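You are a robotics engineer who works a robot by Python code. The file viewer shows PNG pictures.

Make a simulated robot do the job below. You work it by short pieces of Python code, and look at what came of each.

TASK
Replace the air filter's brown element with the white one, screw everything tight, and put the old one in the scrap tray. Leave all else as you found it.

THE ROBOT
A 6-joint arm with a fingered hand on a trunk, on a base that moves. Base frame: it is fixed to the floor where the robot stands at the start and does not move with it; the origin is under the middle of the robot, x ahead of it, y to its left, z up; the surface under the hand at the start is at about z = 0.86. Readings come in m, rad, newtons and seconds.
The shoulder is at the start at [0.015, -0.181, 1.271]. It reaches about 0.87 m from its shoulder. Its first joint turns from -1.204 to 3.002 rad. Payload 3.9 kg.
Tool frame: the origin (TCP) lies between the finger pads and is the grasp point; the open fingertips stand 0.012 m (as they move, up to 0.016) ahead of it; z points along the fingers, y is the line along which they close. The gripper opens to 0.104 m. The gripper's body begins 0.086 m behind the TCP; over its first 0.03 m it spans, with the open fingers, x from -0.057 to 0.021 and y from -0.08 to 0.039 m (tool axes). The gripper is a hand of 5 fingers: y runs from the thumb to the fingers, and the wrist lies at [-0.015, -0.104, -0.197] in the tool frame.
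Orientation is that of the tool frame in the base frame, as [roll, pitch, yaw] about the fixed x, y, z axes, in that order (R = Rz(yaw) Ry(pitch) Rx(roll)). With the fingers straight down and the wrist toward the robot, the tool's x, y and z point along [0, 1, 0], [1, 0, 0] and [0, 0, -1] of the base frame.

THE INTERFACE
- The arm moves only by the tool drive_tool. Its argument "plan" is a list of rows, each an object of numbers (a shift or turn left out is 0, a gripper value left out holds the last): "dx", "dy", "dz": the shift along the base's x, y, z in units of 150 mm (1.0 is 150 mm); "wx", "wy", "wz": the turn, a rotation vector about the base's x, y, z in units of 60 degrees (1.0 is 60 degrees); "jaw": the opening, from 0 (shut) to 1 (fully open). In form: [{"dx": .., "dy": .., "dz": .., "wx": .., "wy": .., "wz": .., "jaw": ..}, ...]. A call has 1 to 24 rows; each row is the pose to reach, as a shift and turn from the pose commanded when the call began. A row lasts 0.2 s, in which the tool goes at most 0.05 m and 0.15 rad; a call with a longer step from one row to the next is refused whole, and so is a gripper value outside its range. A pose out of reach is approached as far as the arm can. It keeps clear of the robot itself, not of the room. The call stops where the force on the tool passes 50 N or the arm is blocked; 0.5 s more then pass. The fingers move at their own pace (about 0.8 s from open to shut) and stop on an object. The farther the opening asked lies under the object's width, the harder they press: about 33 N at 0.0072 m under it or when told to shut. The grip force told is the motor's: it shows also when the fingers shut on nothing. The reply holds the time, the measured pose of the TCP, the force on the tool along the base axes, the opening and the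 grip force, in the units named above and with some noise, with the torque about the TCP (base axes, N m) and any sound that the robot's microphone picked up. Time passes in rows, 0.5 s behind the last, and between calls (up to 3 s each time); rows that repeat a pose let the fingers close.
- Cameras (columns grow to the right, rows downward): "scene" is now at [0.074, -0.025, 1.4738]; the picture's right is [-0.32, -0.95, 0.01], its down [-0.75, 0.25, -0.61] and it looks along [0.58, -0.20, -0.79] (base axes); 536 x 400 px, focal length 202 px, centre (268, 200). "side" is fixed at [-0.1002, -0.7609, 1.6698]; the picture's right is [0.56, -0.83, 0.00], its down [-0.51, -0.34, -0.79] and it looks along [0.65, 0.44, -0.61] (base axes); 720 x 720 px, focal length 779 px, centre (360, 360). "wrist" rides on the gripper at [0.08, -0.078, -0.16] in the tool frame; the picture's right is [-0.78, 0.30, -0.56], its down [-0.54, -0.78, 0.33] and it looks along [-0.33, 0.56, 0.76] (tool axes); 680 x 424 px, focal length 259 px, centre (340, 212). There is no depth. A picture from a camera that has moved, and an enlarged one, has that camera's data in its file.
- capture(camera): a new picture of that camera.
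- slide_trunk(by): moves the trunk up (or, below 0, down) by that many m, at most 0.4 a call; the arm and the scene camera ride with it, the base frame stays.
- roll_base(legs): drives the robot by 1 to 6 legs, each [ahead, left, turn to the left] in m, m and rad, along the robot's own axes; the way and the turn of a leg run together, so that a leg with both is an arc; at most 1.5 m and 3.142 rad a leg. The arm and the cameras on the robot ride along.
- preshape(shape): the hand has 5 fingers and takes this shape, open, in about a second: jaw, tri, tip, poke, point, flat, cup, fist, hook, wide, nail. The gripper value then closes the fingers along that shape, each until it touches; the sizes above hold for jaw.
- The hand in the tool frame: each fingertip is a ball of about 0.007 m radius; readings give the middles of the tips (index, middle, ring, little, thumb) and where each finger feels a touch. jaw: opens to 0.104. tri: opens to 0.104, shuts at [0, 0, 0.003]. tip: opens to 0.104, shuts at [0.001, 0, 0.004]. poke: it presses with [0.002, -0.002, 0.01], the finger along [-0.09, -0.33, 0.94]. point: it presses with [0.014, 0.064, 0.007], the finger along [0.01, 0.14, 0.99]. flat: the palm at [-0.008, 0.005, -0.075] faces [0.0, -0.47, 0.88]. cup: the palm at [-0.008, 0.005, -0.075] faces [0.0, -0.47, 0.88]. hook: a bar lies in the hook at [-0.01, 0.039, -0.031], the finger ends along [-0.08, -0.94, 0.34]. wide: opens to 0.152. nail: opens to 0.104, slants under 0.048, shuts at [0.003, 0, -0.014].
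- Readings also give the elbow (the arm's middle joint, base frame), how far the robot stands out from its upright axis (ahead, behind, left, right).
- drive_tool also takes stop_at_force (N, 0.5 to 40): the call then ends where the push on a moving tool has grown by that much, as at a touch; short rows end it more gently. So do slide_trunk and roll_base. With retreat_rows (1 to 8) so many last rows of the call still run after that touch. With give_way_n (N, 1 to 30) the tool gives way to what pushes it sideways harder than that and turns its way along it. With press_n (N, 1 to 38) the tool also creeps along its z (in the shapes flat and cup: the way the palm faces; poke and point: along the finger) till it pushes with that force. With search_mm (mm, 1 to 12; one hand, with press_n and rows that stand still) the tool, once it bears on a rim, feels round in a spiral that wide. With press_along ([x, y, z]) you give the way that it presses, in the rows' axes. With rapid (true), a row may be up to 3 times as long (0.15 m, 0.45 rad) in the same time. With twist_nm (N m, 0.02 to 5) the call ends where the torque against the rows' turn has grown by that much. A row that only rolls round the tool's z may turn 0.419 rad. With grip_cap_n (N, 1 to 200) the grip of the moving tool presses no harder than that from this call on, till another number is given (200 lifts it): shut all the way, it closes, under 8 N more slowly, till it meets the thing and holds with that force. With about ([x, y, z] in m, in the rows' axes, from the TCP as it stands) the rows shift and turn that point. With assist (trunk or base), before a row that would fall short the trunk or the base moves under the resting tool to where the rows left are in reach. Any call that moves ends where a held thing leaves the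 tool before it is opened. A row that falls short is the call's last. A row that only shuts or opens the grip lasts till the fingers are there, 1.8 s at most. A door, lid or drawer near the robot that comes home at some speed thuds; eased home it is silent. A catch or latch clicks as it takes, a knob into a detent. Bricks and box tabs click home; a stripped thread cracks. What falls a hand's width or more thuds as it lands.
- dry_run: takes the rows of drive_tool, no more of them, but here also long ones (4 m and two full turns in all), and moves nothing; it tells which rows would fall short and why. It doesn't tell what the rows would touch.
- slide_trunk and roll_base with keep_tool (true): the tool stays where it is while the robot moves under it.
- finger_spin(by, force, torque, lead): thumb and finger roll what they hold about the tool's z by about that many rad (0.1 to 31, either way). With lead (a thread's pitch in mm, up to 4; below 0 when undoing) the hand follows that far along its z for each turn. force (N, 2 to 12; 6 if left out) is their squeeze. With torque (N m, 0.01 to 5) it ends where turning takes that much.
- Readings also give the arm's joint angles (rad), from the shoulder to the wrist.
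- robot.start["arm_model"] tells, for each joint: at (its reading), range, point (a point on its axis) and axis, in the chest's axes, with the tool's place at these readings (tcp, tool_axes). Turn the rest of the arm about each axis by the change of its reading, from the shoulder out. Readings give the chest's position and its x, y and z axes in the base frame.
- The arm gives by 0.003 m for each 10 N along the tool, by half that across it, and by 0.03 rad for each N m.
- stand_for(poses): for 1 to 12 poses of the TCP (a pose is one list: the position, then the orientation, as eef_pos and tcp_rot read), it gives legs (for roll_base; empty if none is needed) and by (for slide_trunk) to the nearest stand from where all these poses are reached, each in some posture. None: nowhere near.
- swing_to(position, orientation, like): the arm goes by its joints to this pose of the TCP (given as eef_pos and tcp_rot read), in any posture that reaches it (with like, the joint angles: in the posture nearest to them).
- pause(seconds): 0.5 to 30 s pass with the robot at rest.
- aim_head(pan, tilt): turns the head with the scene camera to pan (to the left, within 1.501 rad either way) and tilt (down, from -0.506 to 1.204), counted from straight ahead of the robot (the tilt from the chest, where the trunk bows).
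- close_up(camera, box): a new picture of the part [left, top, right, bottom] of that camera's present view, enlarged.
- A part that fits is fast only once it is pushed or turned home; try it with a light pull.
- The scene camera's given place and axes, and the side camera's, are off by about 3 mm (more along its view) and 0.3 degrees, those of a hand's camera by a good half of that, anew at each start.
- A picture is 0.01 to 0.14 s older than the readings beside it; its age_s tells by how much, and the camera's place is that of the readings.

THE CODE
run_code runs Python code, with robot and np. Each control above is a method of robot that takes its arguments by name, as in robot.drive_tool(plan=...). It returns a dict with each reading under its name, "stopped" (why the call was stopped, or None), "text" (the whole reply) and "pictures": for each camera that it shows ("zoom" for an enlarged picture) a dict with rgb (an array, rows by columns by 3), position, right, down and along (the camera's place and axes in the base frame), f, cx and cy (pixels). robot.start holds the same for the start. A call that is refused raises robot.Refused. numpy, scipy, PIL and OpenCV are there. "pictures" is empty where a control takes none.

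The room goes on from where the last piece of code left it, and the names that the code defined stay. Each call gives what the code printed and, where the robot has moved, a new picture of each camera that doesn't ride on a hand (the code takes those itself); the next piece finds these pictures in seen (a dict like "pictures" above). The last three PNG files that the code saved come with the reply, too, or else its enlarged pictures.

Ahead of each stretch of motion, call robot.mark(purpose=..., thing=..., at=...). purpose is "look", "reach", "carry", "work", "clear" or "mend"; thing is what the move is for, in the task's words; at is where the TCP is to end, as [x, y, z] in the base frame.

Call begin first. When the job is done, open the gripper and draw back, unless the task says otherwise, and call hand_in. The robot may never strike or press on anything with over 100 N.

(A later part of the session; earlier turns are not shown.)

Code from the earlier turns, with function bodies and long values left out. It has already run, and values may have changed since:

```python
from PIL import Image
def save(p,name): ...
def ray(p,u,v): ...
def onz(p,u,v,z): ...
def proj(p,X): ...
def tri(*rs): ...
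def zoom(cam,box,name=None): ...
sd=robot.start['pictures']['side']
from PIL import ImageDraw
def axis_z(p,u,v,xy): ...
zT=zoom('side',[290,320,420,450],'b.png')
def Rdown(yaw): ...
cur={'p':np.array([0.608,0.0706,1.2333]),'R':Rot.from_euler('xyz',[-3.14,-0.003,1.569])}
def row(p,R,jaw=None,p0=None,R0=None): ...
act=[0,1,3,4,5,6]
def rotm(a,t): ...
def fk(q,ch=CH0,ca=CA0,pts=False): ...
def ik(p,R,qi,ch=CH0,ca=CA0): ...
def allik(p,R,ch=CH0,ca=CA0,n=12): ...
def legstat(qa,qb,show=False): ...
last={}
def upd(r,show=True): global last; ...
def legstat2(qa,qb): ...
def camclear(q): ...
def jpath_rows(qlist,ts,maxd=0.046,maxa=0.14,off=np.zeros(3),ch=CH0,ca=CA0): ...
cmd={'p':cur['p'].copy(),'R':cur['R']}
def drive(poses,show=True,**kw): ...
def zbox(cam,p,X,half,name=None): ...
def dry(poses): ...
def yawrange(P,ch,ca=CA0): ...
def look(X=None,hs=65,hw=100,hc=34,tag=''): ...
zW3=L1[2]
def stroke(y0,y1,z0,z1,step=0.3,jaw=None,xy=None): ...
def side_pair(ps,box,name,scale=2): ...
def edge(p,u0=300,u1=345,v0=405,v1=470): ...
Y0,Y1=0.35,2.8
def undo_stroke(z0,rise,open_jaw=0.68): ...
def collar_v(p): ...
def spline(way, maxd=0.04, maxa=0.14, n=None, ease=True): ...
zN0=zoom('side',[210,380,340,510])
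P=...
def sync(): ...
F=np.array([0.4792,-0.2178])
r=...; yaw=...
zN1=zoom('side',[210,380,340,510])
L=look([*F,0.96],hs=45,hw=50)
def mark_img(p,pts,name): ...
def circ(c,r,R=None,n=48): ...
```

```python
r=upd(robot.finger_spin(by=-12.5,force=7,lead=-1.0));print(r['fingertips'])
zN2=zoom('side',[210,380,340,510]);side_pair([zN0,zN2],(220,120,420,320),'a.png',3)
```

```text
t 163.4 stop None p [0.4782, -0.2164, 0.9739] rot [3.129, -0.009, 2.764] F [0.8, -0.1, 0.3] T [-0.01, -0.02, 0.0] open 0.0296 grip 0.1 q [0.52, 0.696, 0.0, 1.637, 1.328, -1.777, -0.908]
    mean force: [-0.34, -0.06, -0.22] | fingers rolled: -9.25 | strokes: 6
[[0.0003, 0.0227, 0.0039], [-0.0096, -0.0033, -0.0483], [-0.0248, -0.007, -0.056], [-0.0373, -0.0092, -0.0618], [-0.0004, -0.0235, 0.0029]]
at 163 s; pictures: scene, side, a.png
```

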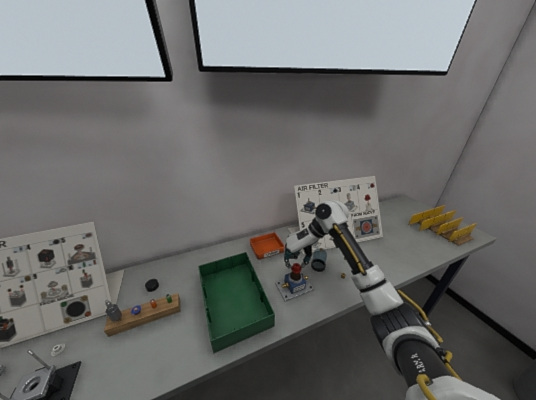

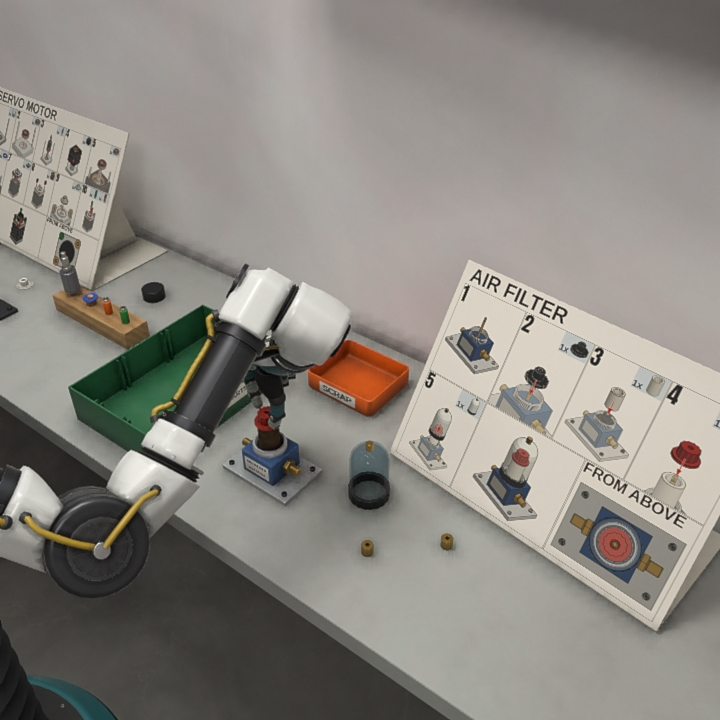

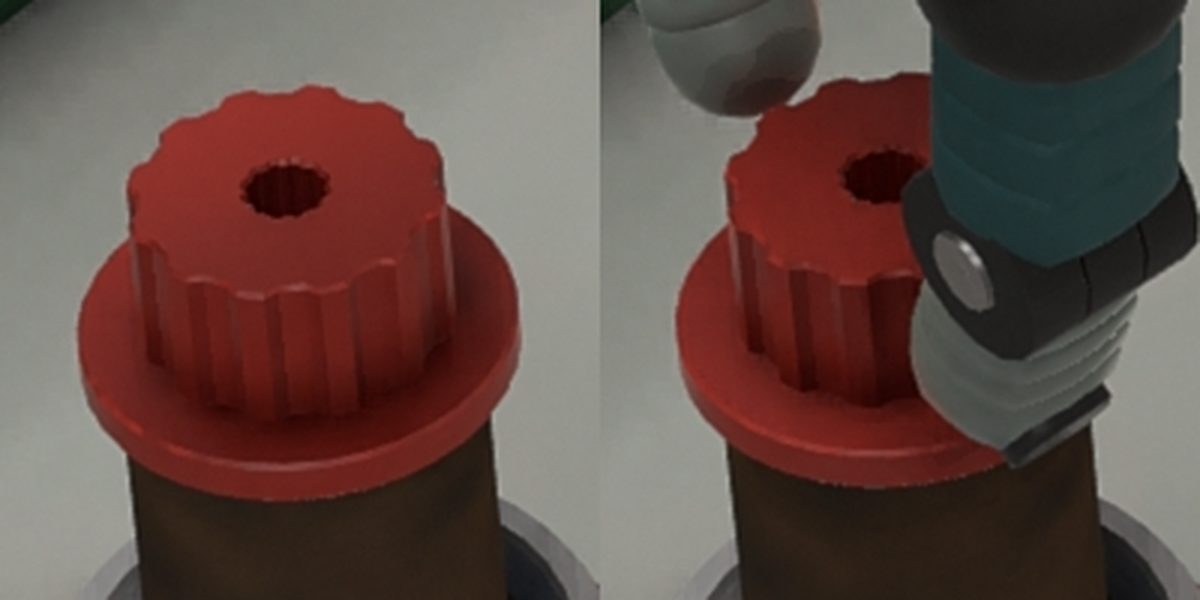

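```python
import cv2
def nut_v(p):
    # lowest red pixel row of the flange, left of the thumb
    a=p['rgb'][230:320,290:312].astype(float); m=((a[...,0]-a[...,1])/(a[...,0]+a[...,1]+10)).mean(1)
    i=np.where(m>0.33)[0].max(); return 230+i+(m[i]-0.33)/(m[i]-m[i+1])
v0=nut_v(zN0);print(v0,(v0-nut_v(zN2))/2.95)
sync()
def nut_undo(z0,rise,first=False):
    poses=[(np.array([*F,z0+0.001]),Rdown(Y1),0.37)] if first else [(cmd['p'].copy(),cmd['R'],0.37)]
    poses+=stroke(Y1,Y0,poses[0][0][2],z0,0.36,0.37)
    poses+=[(np.array([*F,z0]),Rdown(Y0),0.37),(np.array([*F,z0]),Rdown(Y0),0.0)]
    poses+=stroke(Y0,Y1,z0,z0+rise,0.205,0.0)
    poses+=[poses[-1],poses[-1]]
    return poses
h=(v0-nut_v(zN2))/2.95
zs=[]
for k in range(2):
    r=drive(nut_undo(0.9692+h/1000,0.002,k==0),grip_cap_n=10)
    zs.append(zoom('side',[210,380,340,510])); hn=(v0-nut_v(zs[-1]))/2.95; print('rise',hn,r['fingertips'][0],r['fingertips'][4])
    if r['stopped'] or hn-h>1.0: break
    h=hn
side_pair(zs[-2:],(220,120,420,320),'a.png',3)
```

```text
285.65751432227097 1.6631006124150143
t 169.0 stop None p [0.4794, -0.2184, 0.9706] rot [3.136, 0.004, 2.81] F [-1.7, 2.4, -1.2] T [0.06, 0.02, -0.02] open 0.0174 grip 10.0 q [0.529, 0.689, 0.0, 1.625, 1.325, -1.799, -0.958]
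    mean force: [-1.64, 2.07, -0.82] | touch: [[0.0014, 0.0112, 0.0054], -, -, -, [-0.0003, -0.0131, 0.0029]] | joints allow a turn about the tool's z of: [2.793, -0.175]
rise 1.9616625208381249 [0.0015, 0.0161, 0.0054] [0.0015, -0.0192, 0.0028]
t 176.0 stop None p [0.4792, -0.2189, 0.9701] rot [3.139, -0.004, 2.805] F [-1.4, 1.0, -0.9] T [-0.02, -0.04, -0.02] open 0.0206 grip 9.7 q [0.531, 0.686, 0.0, 1.623, 1.318, -1.801, -0.953]
    mean force: [-2.98, 0.42, -0.09] | touch: [[0.0015, 0.0119, 0.0039], -, -, -, [0.0012, -0.0135, 0.0033]] | joints allow a turn about the tool's z of: [2.793, -0.175]
rise 2.243214504802917 [-0.0007, 0.016, 0.0047] [0.0017, -0.0185, 0.0029]
at 176 s; pictures: scene, side, a.png
```

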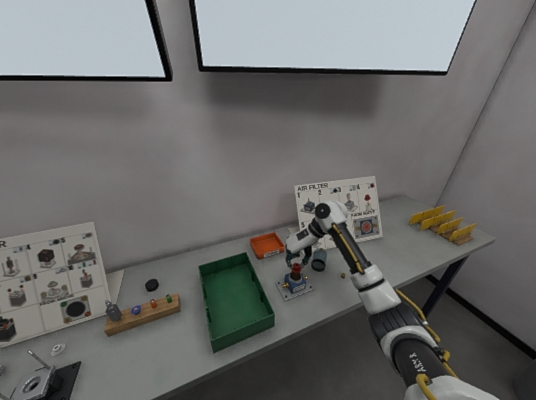

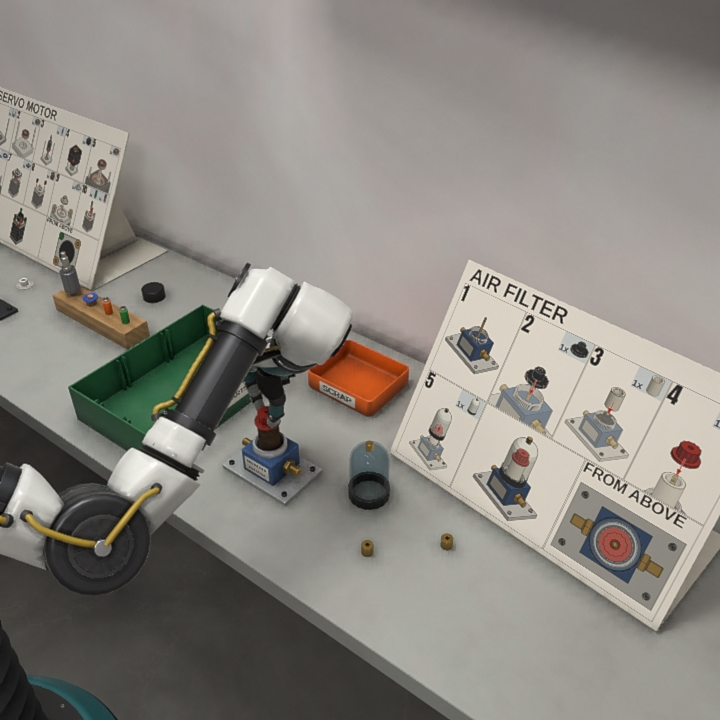

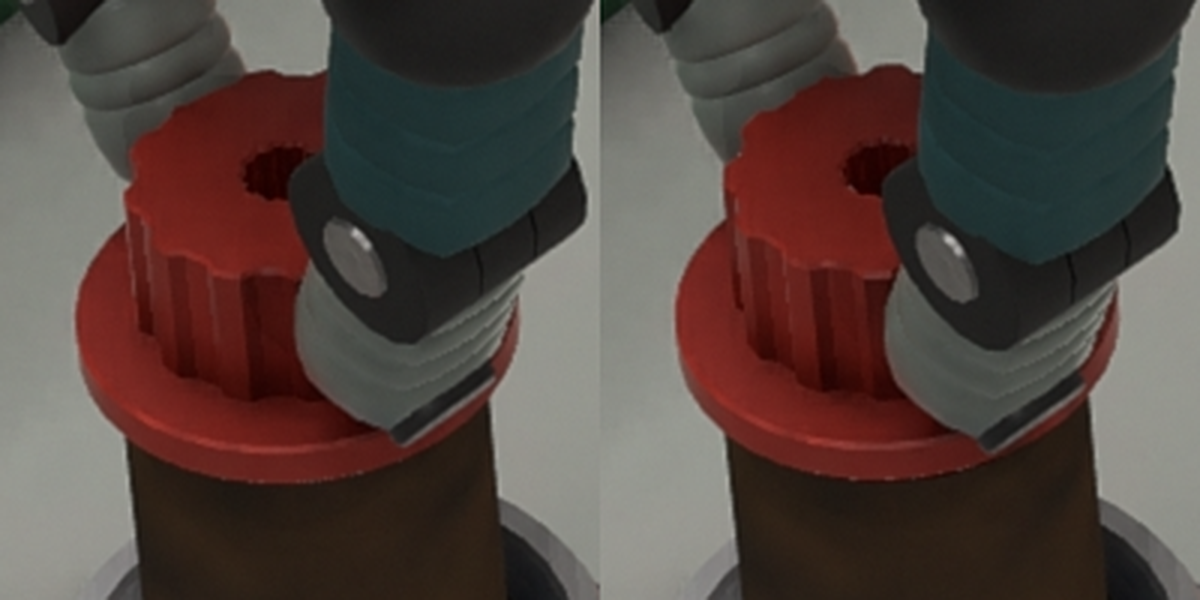

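```python
for k in range(6):
    cmd['p'][2]=cur['p'][2]-last['mean force'][2]*0.0003
    z0=0.9692+h/1000
    r=drive(nut_undo(z0,0.0028),grip_cap_n=10)
    zs.append(zoom('side',[210,380,340,510])); hn=(v0-nut_v(zs[-1]))/2.95; print('aim',z0+0.0028,'rise',hn)
    jump=hn-h;h=hn
    if r['stopped'] or jump>0.9: break
side_pair(zs[-2:],(220,120,420,320),'a.png',3)
```

```text
t 183.0 stop None p [0.4799, -0.2175, 0.9746] rot [3.134, -0.001, 2.808] F [-1.9, 1.3, -3.0] T [0.01, 0.01, -0.04] open 0.0193 grip 10.0 q [0.539, 0.688, 0.0, 1.623, 1.325, -1.808, -0.951]
    mean force: [-3.47, 0.77, -2.62] | touch: [[0.0008, 0.012, 0.0045], -, -, -, [0.0011, -0.0136, 0.0024]] | joints allow a turn about the tool's z of: [2.793, -0.175]
aim 0.9742432145048029 rise 2.540023511280497
t 190.8 stop None p [0.4792, -0.2178, 0.9744] rot [3.137, -0.003, 2.806] F [-0.3, 1.9, -4.3] T [0.0, -0.01, -0.02] open 0.0188 grip 10.1 q [0.536, 0.689, 0.0, 1.625, 1.325, -1.806, -0.948]
    mean force: [-1.53, 1.26, -2.91] | touch: [[0.0016, 0.0117, 0.0037], -, -, -, [0.0002, -0.0141, 0.0024]] | joints allow a turn about the tool's z of: [2.793, -0.175]
aim 0.9745400235112804 rise 2.7970017450511246
t 198.2 stop None p [0.4775, -0.219, 0.9732] rot [3.14, -0.004, 2.802] F [-4.4, 1.1, -2.3] T [0.0, 0.01, -0.01] open 0.021 grip 10.2 q [0.534, 0.688, 0.0, 1.627, 1.319, -1.808, -0.942]
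    mean force: [-5.05, 0.8, -1.34] | touch: [[-0.0011, 0.013, 0.0042], -, -, -, [0.0006, -0.0127, 0.0029]] | joints allow a turn about the tool's z of: [2.793, -0.175]
aim 0.9747970017450511 rise 3.165133040438897
t 205.8 stop None p [0.4797, -0.218, 0.9762] rot [3.135, 0.003, 2.808] F [-2.0, 2.3, -1.9] T [0.04, 0.01, -0.04] open 0.0171 grip 9.6 q [0.536, 0.691, 0.0, 1.627, 1.328, -1.805, -0.949]
    mean force: [-2.37, 2.26, -2.27] | touch: [[0.0008, 0.012, 0.0045], -, -, -, [0.0006, -0.0134, 0.0033]] | joints allow a turn about the tool's z of: [2.793, -0.175]
aim 0.9751651330404388 rise 3.3291598980382537
t 212.7 stop None p [0.4798, -0.2182, 0.9765] rot [3.139, -0.003, 2.807] F [-0.1, 0.3, 0.4] T [0.05, 0.03, 0.01] open 0.0198 grip 9.8 q [0.539, 0.688, 0.0, 1.623, 1.321, -1.812, -0.946]
    mean force: [-0.2, -0.25, 0.06] | touch: [[0.0, 0.0107, 0.0036], -, -, -, [0.0002, -0.0124, 0.0038]] | joints allow a turn about the tool's z of: [2.793, -0.175]
aim 0.9753291598980383 rise 7.061365235507113
at 213 s; pictures: scene, side, a.png
```

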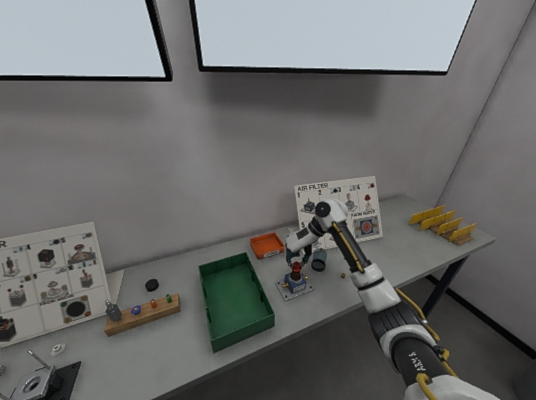

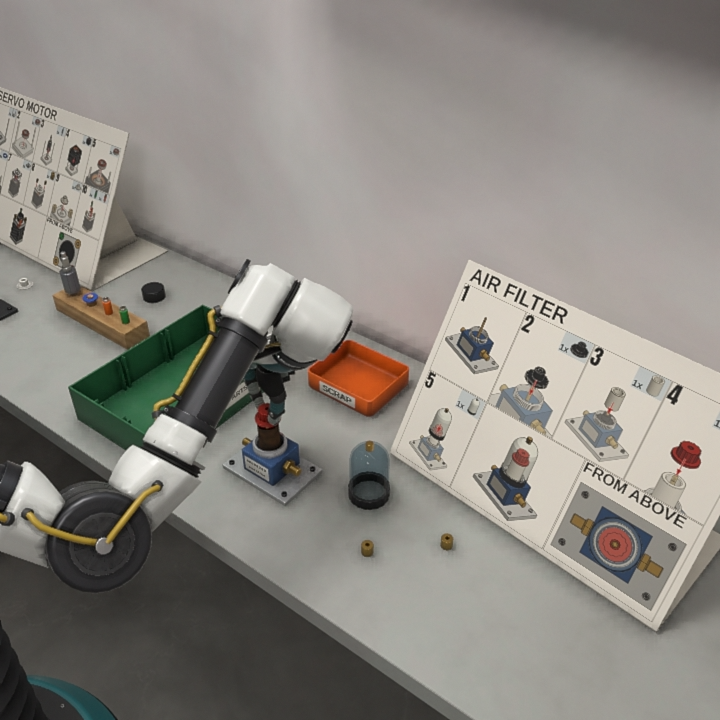

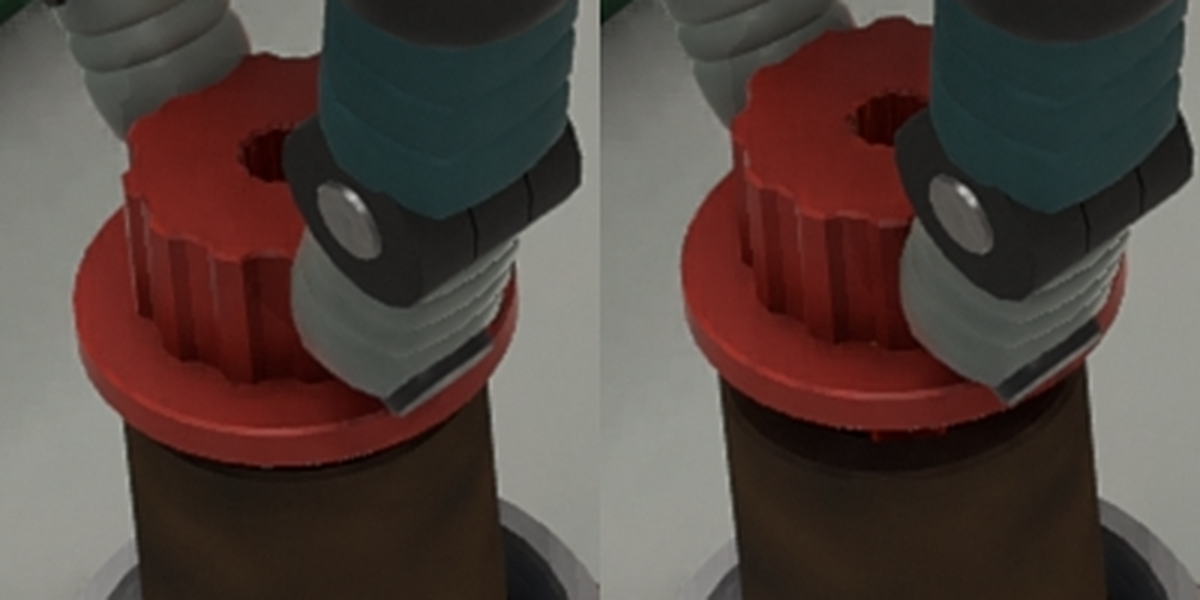

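```python
NW=np.array([0.40,-0.315])
cmd['p']=cur['p'].copy()
robot.mark(purpose='carry',thing='red nut',at=[*NW,0.885])
P=spline([([*F,0.988],2.8),([*F,1.0],2.7),([0.45,-0.255,0.995],2.3),([0.405,-0.308,0.94],1.85),([*NW,0.905],1.75)],maxd=0.03)
print(len(P),dry(P))
r=drive(P)
L=look(hs=50,hw=60)
zR=zoom('side',[210,380,340,510])
```

```text
11 would fall short: row 7, 8, 9, 10, 11 (row 7: the arm can't take that pose from this posture; short by 0.005 m and 0.017 rad; the last pose is in reach with the trunk moved by 0.05 m; with assist the robot looks for a place from which the rows are in reach)
t 214.8 stop None p [0.4311, -0.2809, 0.9791] rot [3.14, -0.004, 2.099] F [-0.2, 0.0, 0.1] T [-0.03, -0.01, -0.01] open 0.0198 grip 10.0 q [-0.222, 1.524, 0.0, 1.986, 1.522, -0.73, -0.152]
    touch: [[0.0001, 0.011, 0.0047], -, -, -, [0.0003, -0.0128, 0.0029]] | out of reach, approached as far as the arm can: row 7 (row 7: the arm can't take that pose from this posture; short by 0.006 m and 0.017 rad) | joints allow a turn about the tool's z of: [0.0, -1.047]
at 215 s; pictures: scene, side, a.png, b.png, c.png
```

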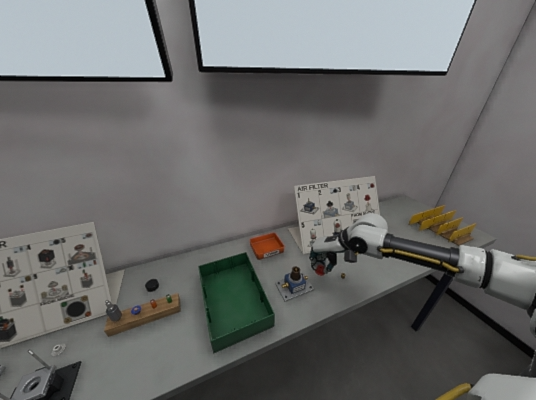

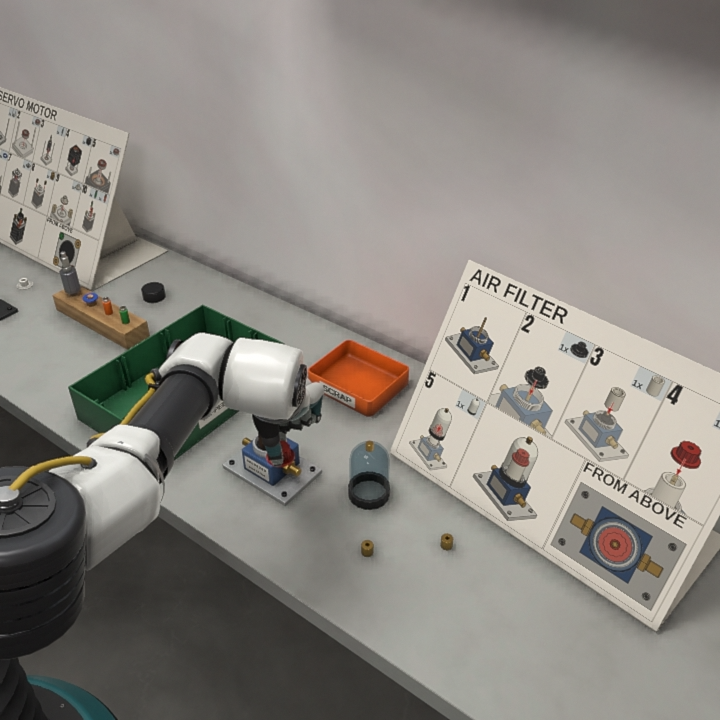

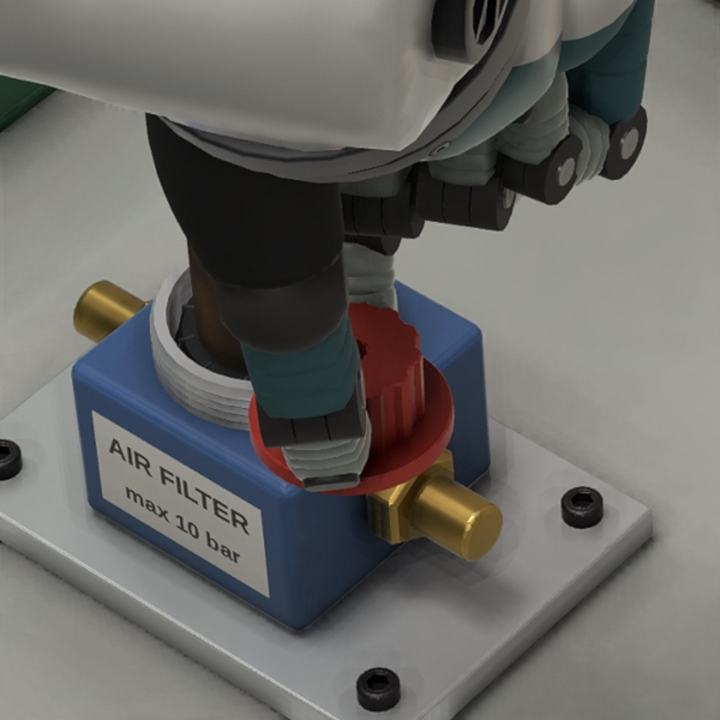

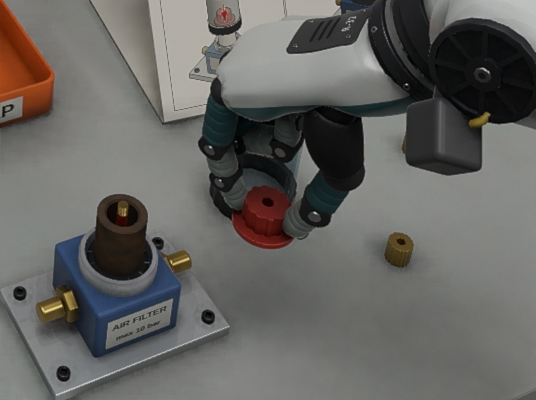

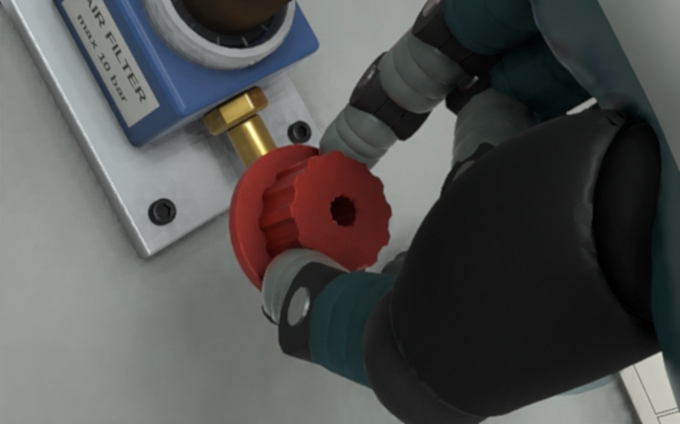

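```python
def chest(): return np.array(last['chest position']),np.array(last['chest axes']).T
def track(poses,q=None):
    q=np.array(last['joint angles']) if q is None else q; out=[]
    for x in poses:
        q,e=ik(np.array(x[0]),x[1],q,*chest()); out.append(np.r_[q[act],e])
    return np.array(out)
print(fk(np.array(last['joint angles']),*chest())[0])
for xy in ([0.40,-0.315],[0.425,-0.325],[0.44,-0.335],[0.585,-0.215]):
    for yw in (1.0,1.35,1.7):
        print(xy,yw,[ik(np.array([*xy,z]),Rdown(yw),np.array([0.2,0.7,0,1.9,0.5,-1.3,0.3]),*chest())[0][act].round(2) for z in (0.88,0.95)])
```

```text
[ 0.4281 -0.2807  0.98  ]
[0.4, -0.315] 1.0 [array([-0.19,  0.8 ,  2.01,  0.27, -1.27,  0.94]), array([-0.31,  1.22,  2.16,  0.49, -1.24,  1.26])]
[0.4, -0.315] 1.35 [array([-0.34,  1.06,  2.  ,  0.53, -0.93,  0.77]), array([-0.37,  1.37,  2.1 ,  0.65, -0.96,  0.99])]
[0.4, -0.315] 1.7 [array([-0.43,  1.27,  1.95,  0.87, -0.64,  0.41]), array([-0.35,  1.46,  2.  ,  1.04, -0.76,  0.46])]
[0.425, -0.325] 1.0 [array([-0.07,  0.73,  1.91,  0.27, -1.28,  0.83]), array([-0.06,  0.94,  2.05,  0.44, -1.39,  0.96])]
[0.425, -0.325] 1.35 [array([-0.17,  0.93,  1.91,  0.56, -1.03,  0.58]), array([-0.36,  1.4 ,  2.04,  0.7 , -0.87,  0.96])]
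[0.425, -0.325] 1.7 [array([-0.19,  1.07,  1.86,  0.93, -0.86,  0.16]), array([-0.35,  1.47,  1.95,  1.08, -0.68,  0.42])]
[0.44, -0.335] 1.0 [array([-0.  ,  0.71,  1.84,  0.28, -1.28,  0.77]), array([ 0.02,  0.88,  1.98,  0.42, -1.41,  0.87])]
[0.44, -0.335] 1.35 [array([-0.08,  0.88,  1.84,  0.58, -1.06,  0.5 ]), array([-0.14,  1.16,  1.97,  0.73, -1.06,  0.69])]
[0.44, -0.335] 1.7 [array([-0.09,  1.  ,  1.78,  0.95, -0.94,  0.06]), array([-0.21,  1.34,  1.91,  1.1 , -0.8 ,  0.28])]
[0.585, -0.215] 1.0 [array([ 0.52,  0.14,  1.36, -0.2 , -1.31,  0.53]), array([ 0.6 ,  0.15,  1.48, -0.18, -1.5 ,  0.48])]
[0.585, -0.215] 1.35 [array([ 0.5 ,  0.23,  1.42,  0.09, -1.27,  0.18]), array([ 0.57,  0.25,  1.54,  0.11, -1.46,  0.18])]
[0.585, -0.215] 1.7 [array([ 0.52,  0.32,  1.41,  0.41, -1.28, -0.18]), array([ 0.58,  0.35,  1.53,  0.43, -1.46, -0.13])]
at 215 s; pictures: none, as the robot has not moved
```

```python
sync()
NW=np.array([0.42,-0.32])
P=spline([([0.433,-0.287,0.962],1.7),([0.425,-0.31,0.93],1.25),([*NW,0.897],1.0)],maxd=0.03)
print(track(P).round(3));d=dry(P);print(d)
if d.startswith('every'):
    robot.mark(purpose='carry',thing='red nut',at=[*NW,0.88])
    r=drive(P)
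    if not r['stopped']:
        r=drive([(np.array([*NW,z]),Rdown(1.0)) for z in np.arange(0.895,0.8739,-0.002)],stop_at_force=2.5)
    L=look(hs=50,hw=60)
```

```text
[[-0.187  1.432  2.003  1.362 -0.798 -0.009  0.   ]
 [-0.276  1.497  2.028  1.251 -0.704  0.194  0.   ]
 [-0.297  1.465  2.047  1.096 -0.725  0.382  0.   ]
 [-0.234  1.321  2.062  0.944 -0.873  0.487  0.   ]
 [-0.209  1.225  2.068  0.811 -0.974  0.602  0.   ]
 [-0.194  1.142  2.065  0.693 -1.059  0.702  0.   ]
 [-0.169  1.05   2.054  0.586 -1.146  0.772  0.   ]
 [-0.138  0.951  2.035  0.484 -1.226  0.814  0.   ]
 [-0.112  0.859  2.008  0.388 -1.284  0.844  0.   ]
 [-0.091  0.78   1.974  0.299 -1.323  0.872  0.   ]]
would fall short: row 2, 3, 4 (row 2: the arm can't take that pose from this posture; short by 0.004 m and 0.105 rad; another posture of the arm reaches the last pose; with assist the robot looks for a place from which the rows are in reach)
at 215 s; pictures: scene, side
```

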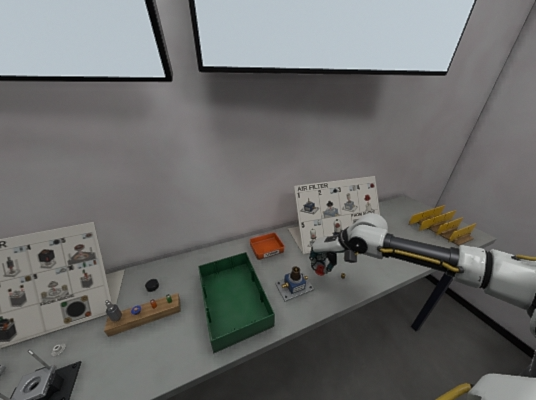

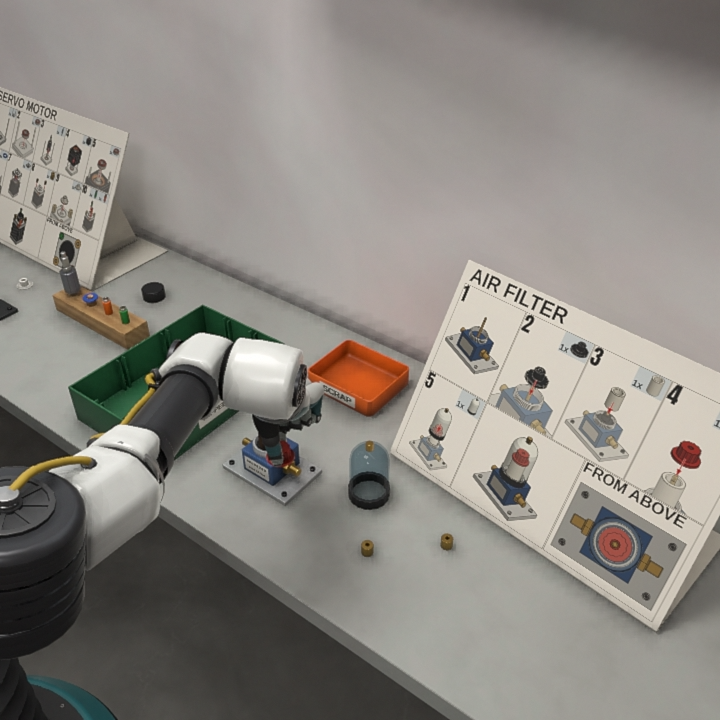

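```python
P=spline([([0.441,-0.284,0.966],1.95),([0.44,-0.297,0.94],1.55),([0.428,-0.312,0.915],1.2),([*NW,0.897],1.0)],maxd=0.03)
print(track(P).round(3));d=dry(P);print(d)
if d.startswith('every'):
    robot.mark(purpose='carry',thing='red nut',at=[*NW,0.88])
    r=drive(P)
    if not r['stopped']:
        r=drive([(np.array([*NW,z]),Rdown(1.0)) for z in np.arange(0.895,0.8739,-0.002)],stop_at_force=2.5)
    L=look(hs=50,hw=60)
```

```text
[[-0.061  1.259  1.97   1.293 -0.974 -0.071  0.   ]
 [-0.073  1.216  1.982  1.175 -0.982  0.052  0.   ]
 [-0.099  1.187  1.998  1.053 -0.983  0.196  0.   ]
 [-0.11   1.136  2.009  0.919 -1.017  0.338  0.   ]
 [-0.104  1.063  2.012  0.782 -1.078  0.462  0.   ]
 [-0.104  0.998  2.012  0.657 -1.136  0.577  0.   ]
 [-0.111  0.946  2.012  0.55  -1.185  0.683  0.   ]
 [-0.108  0.889  2.005  0.456 -1.237  0.762  0.   ]
 [-0.1    0.832  1.991  0.373 -1.284  0.821  0.   ]
 [-0.091  0.78   1.974  0.299 -1.323  0.872  0.   ]]
every row is in reach
t 217.7 stop None p [0.4194, -0.3185, 0.8949] rot [-3.134, 0.008, 1.003] F [0.0, -0.3, 0.0] T [0.02, 0.0, 0.0] open 0.0198 grip 9.5 q [-0.089, 0.773, 0.0, 1.976, 0.297, -1.33, 0.862]
    touch: [[0.0, 0.011, 0.0045], -, -, -, [-0.0003, -0.013, 0.0031]] | joints allow a turn about the tool's z of: [1.222, -2.269]
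t 220.7 stop stopped in row 11: the force on the tool changed by as much as was asked; the commanded pose now lies on the row's line, as far along as the tool got p [0.4196, -0.3182, 0.8777] rot [-3.136, 0.007, 1.004] F [0.2, -0.8, 1.2] T [0.0, -0.01, -0.01] open 0.0201 grip 10.0 q [-0.089, 0.721, 0.0, 1.934, 0.255, -1.297, 0.831]
    touch: [[0.0001, 0.0111, 0.0044], -, -, -, [0.0003, -0.0136, 0.0031]] | joints allow a turn about the tool's z of: [1.396, -2.269] | stopped in row 11: the force on the tool changed by as much as was asked; the commanded pose now lies on the row's line, as far along as the tool got
at 221 s; pictures: scene, side, a.png, b.png, c.png
```

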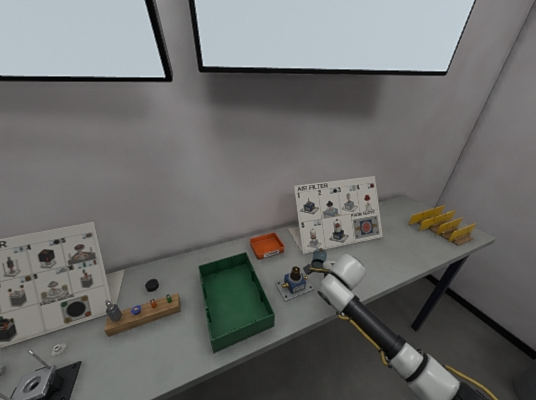

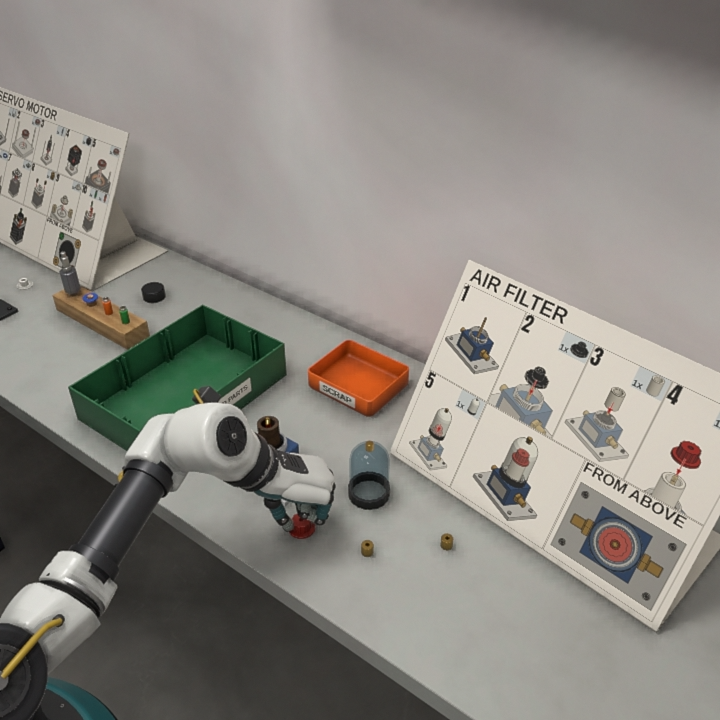

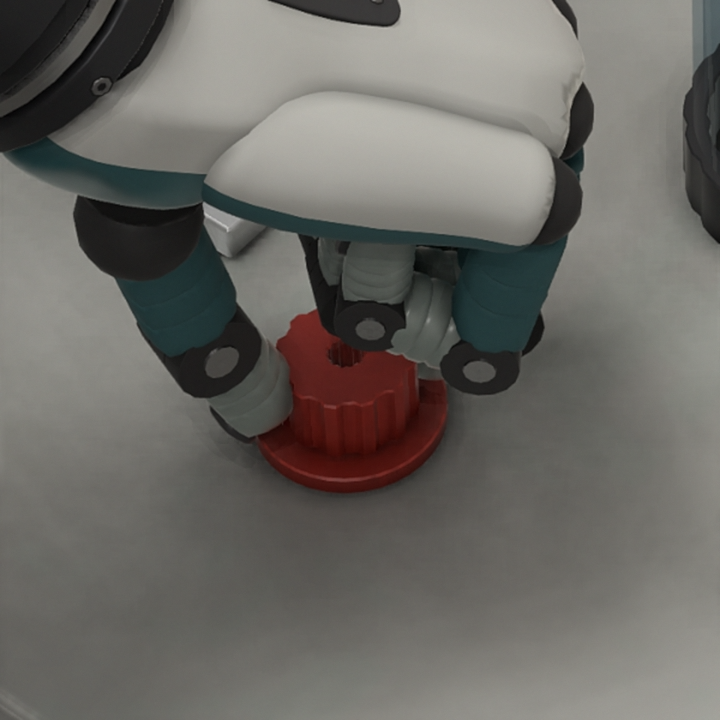

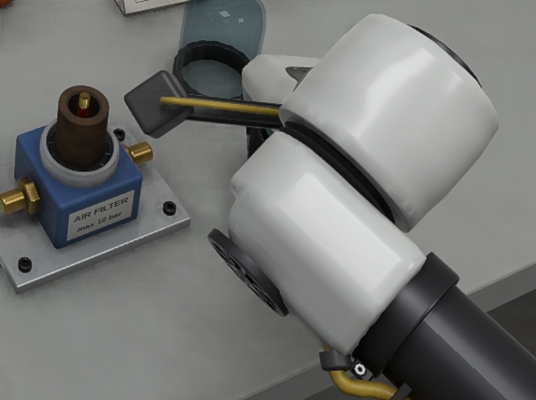

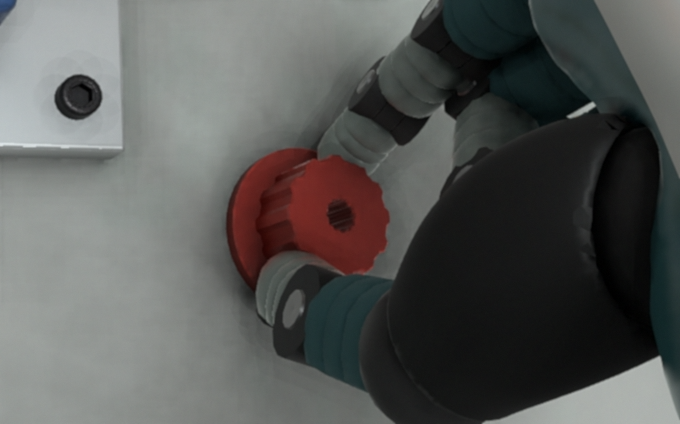

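```python
NWp=cur['p'].copy(); zNw=L[2]
zE=zbox('side',sd,[*F,0.94],30,'a.png')
sc=seen['scene']; zEs=zbox('scene',sc,[*F,0.94],16,'b.png')
```

```text
at 221 s; pictures: a.png, b.png
```

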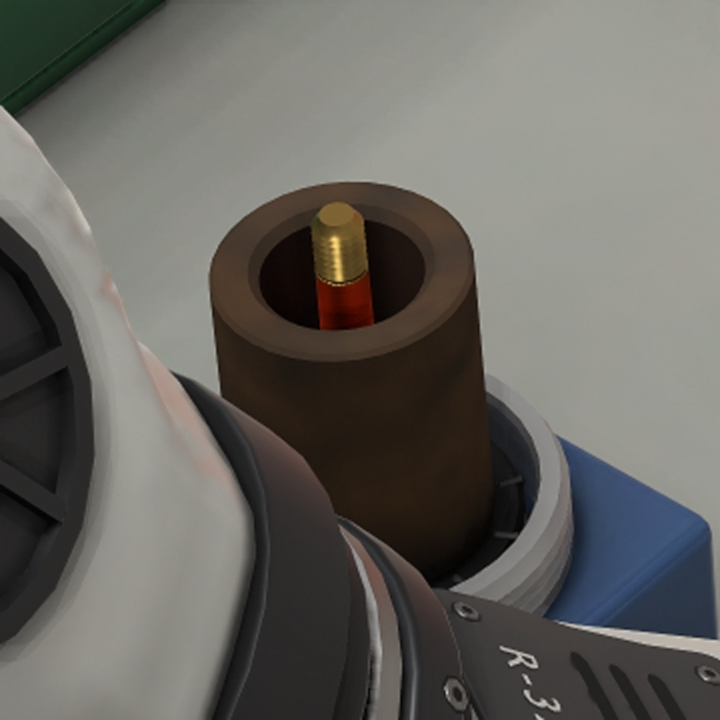

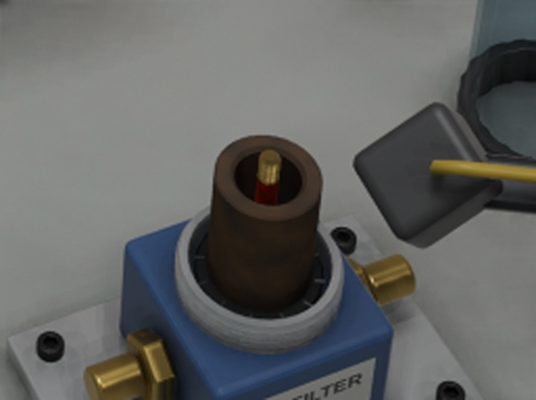

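```python
robot.mark(purpose='clear',thing='red nut',at=[0.425,-0.31,0.92])
P=[(cmd['p'].copy(),cmd['R'],0.42)]
P+=spline([([*NWp[:2],0.897],1.0,0.42),([0.435,-0.295,0.95],1.08,0.45),([0.468,-0.238,0.984],1.25,0.47),([*F,0.975],1.33,0.47),([*F,0.945],1.35,0.47)],maxd=0.028)
for p in P:print(p[0])
print(track(P).round(2)[:,1]);d=dry(P);print(d)
if d.startswith('every'):
    robot.mark(purpose='reach',thing='brown element',at=[*F,0.945])
    r=drive(P)
    L=look([*F,0.94],hs=50,hw=60)
```

```text
[ 0.4196 -0.3182  0.8777]
[ 0.4196 -0.3182  0.8949]
[ 0.4214 -0.3155  0.9133]
[ 0.427  -0.3073  0.932 ]
[ 0.4351 -0.2948  0.9503]
[ 0.4451 -0.2781  0.9662]
[ 0.4561 -0.2591  0.9784]
[ 0.4673 -0.2392  0.984 ]
[ 0.4773 -0.2213  0.9791]
[ 0.4792 -0.2178  0.9622]
[ 0.4792 -0.2178  0.945 ]
[0.72 0.77 0.8  0.81 0.78 0.71 0.62 0.53 0.45 0.43 0.42]
every row is in reach
t 224.5 stop None p [0.4798, -0.2163, 0.9431] rot [3.14, -0.006, 1.351] F [-0.1, -0.6, 0.3] T [0.01, -0.04, 0.0] open 0.0482 grip 0.0 q [0.225, 0.426, 0.0, 2.002, 0.257, -1.562, 0.356]
    joints allow a turn about the tool's z of: [1.396, -1.745]
at 225 s; pictures: scene, side, a.png, b.png, c.png
```

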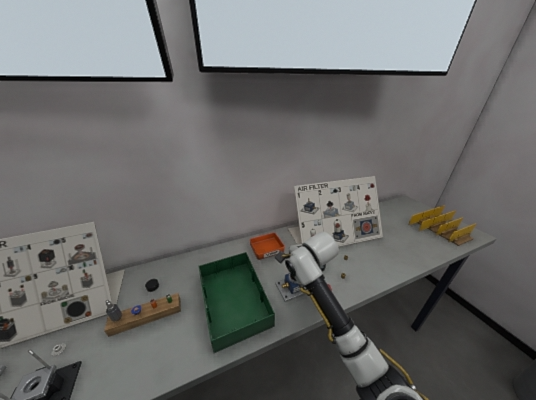

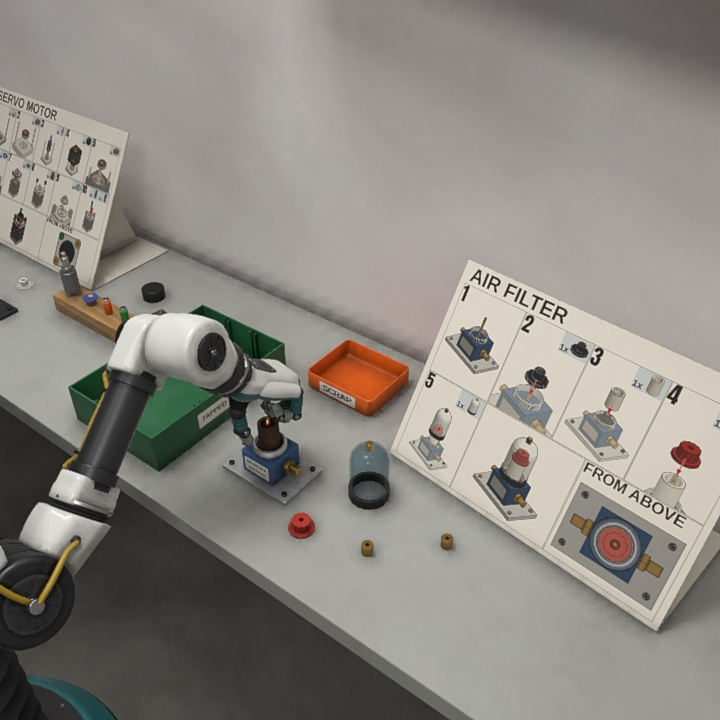

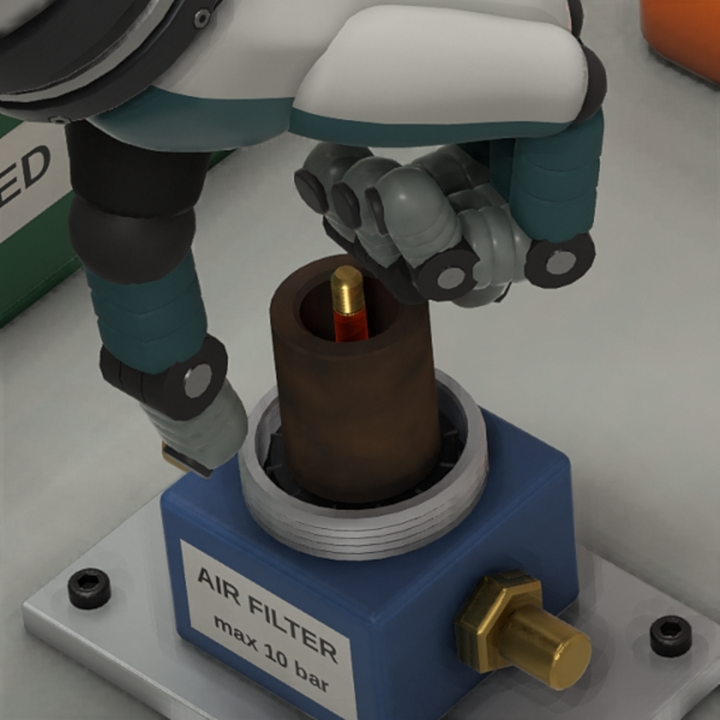

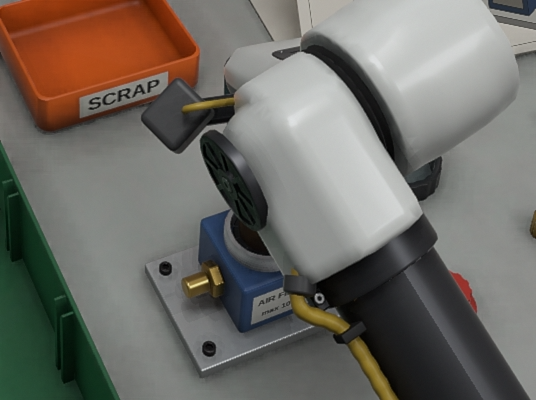

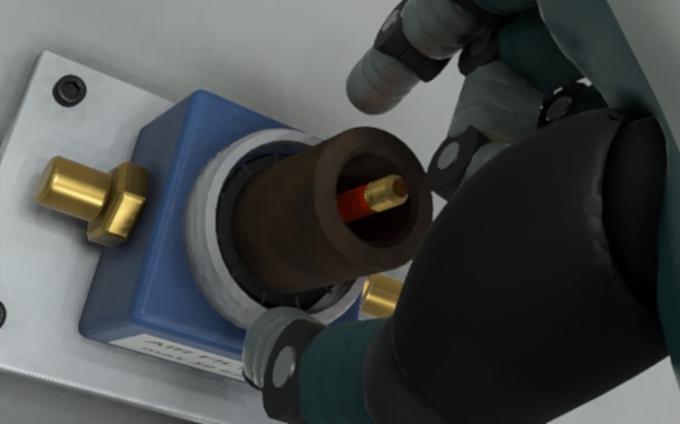

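```python
Lel=L
print('rod top',tri(ray(L[2],400,188),ray(L[0],346,273)),'elem top',tri(ray(L[2],373,198),ray(L[0],350,305)))
print('tray',[onz(zT,*uv,0.893) for uv in ((100,272),(325,108),(660,265),(440,453))], onz(zT,440,540,0.863))
cmd['p']=cur['p'].copy()
r=drive([(np.array([*F,0.944]),Rdown(1.35),0.4),(np.array([*F,0.944]),Rdown(1.35),0.0)],grip_cap_n=10);print(r['fingertips'])
w=robot.capture(camera='wrist')['pictures']['wrist'];zEg=zbox('wrist',w,cur['p'],60)
pEg=cur['p'].copy()
robot.mark(purpose='carry',thing='brown element',at=[0.70,-0.2,0.897])
r=drive([(np.array([*F,z]),Rdown(1.35)) for z in (0.947,0.952,0.958,0.966,0.976,0.988,0.998,1.004)])
L=look([*F,0.96],hs=60,hw=70)
```

```text
rod top (array([ 0.479 , -0.2171,  0.9625]), [0.0004853068335553331, 0.0004853068335552761]) elem top (array([ 0.4791, -0.2169,  0.9539]), [9.729773821427943e-05, 9.729773821434766e-05])
tray [array([ 0.6633, -0.1422,  0.893 ]), array([ 0.7659, -0.1503,  0.893 ]), array([ 0.7572, -0.2747,  0.893 ]), array([ 0.6519, -0.268 ,  0.893 ])] [ 0.6501 -0.2695  0.863 ]
t 226.2 stop None p [0.4783, -0.2181, 0.9439] rot [3.14, -0.006, 1.351] F [0.7, -0.5, -0.3] T [0.02, 0.02, 0.03] open 0.0252 grip 9.9 q [0.222, 0.438, 0.0, 2.005, 0.267, -1.56, 0.361]
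    touch: [[0.0004, 0.0134, 0.0051], -, -, -, [-0.0004, -0.0153, 0.0029]] | joints allow a turn about the tool's z of: [1.396, -1.745]
[[0.0007, 0.0176, 0.0037], [-0.009, -0.0029, -0.0486], [-0.025, -0.0077, -0.057], [-0.0359, -0.0082, -0.0643], [0.0006, -0.0216, 0.0034]]
t 228.2 stop None p [0.4789, -0.2197, 1.0048] rot [-3.14, -0.005, 1.349] F [0.5, 0.8, 0.4] T [-0.03, -0.01, -0.05] open 0.0243 grip 9.9 q [0.33, 0.492, 0.0, 2.077, 0.34, -1.728, 0.394]
    touch: [[-0.0001, 0.0131, 0.0043], -, -, -, [-0.0001, -0.0164, 0.0029]] | joints allow a turn about the tool's z of: [1.047, -1.571]
at 228 s; pictures: scene, side, a.png, b.png, c.png
```

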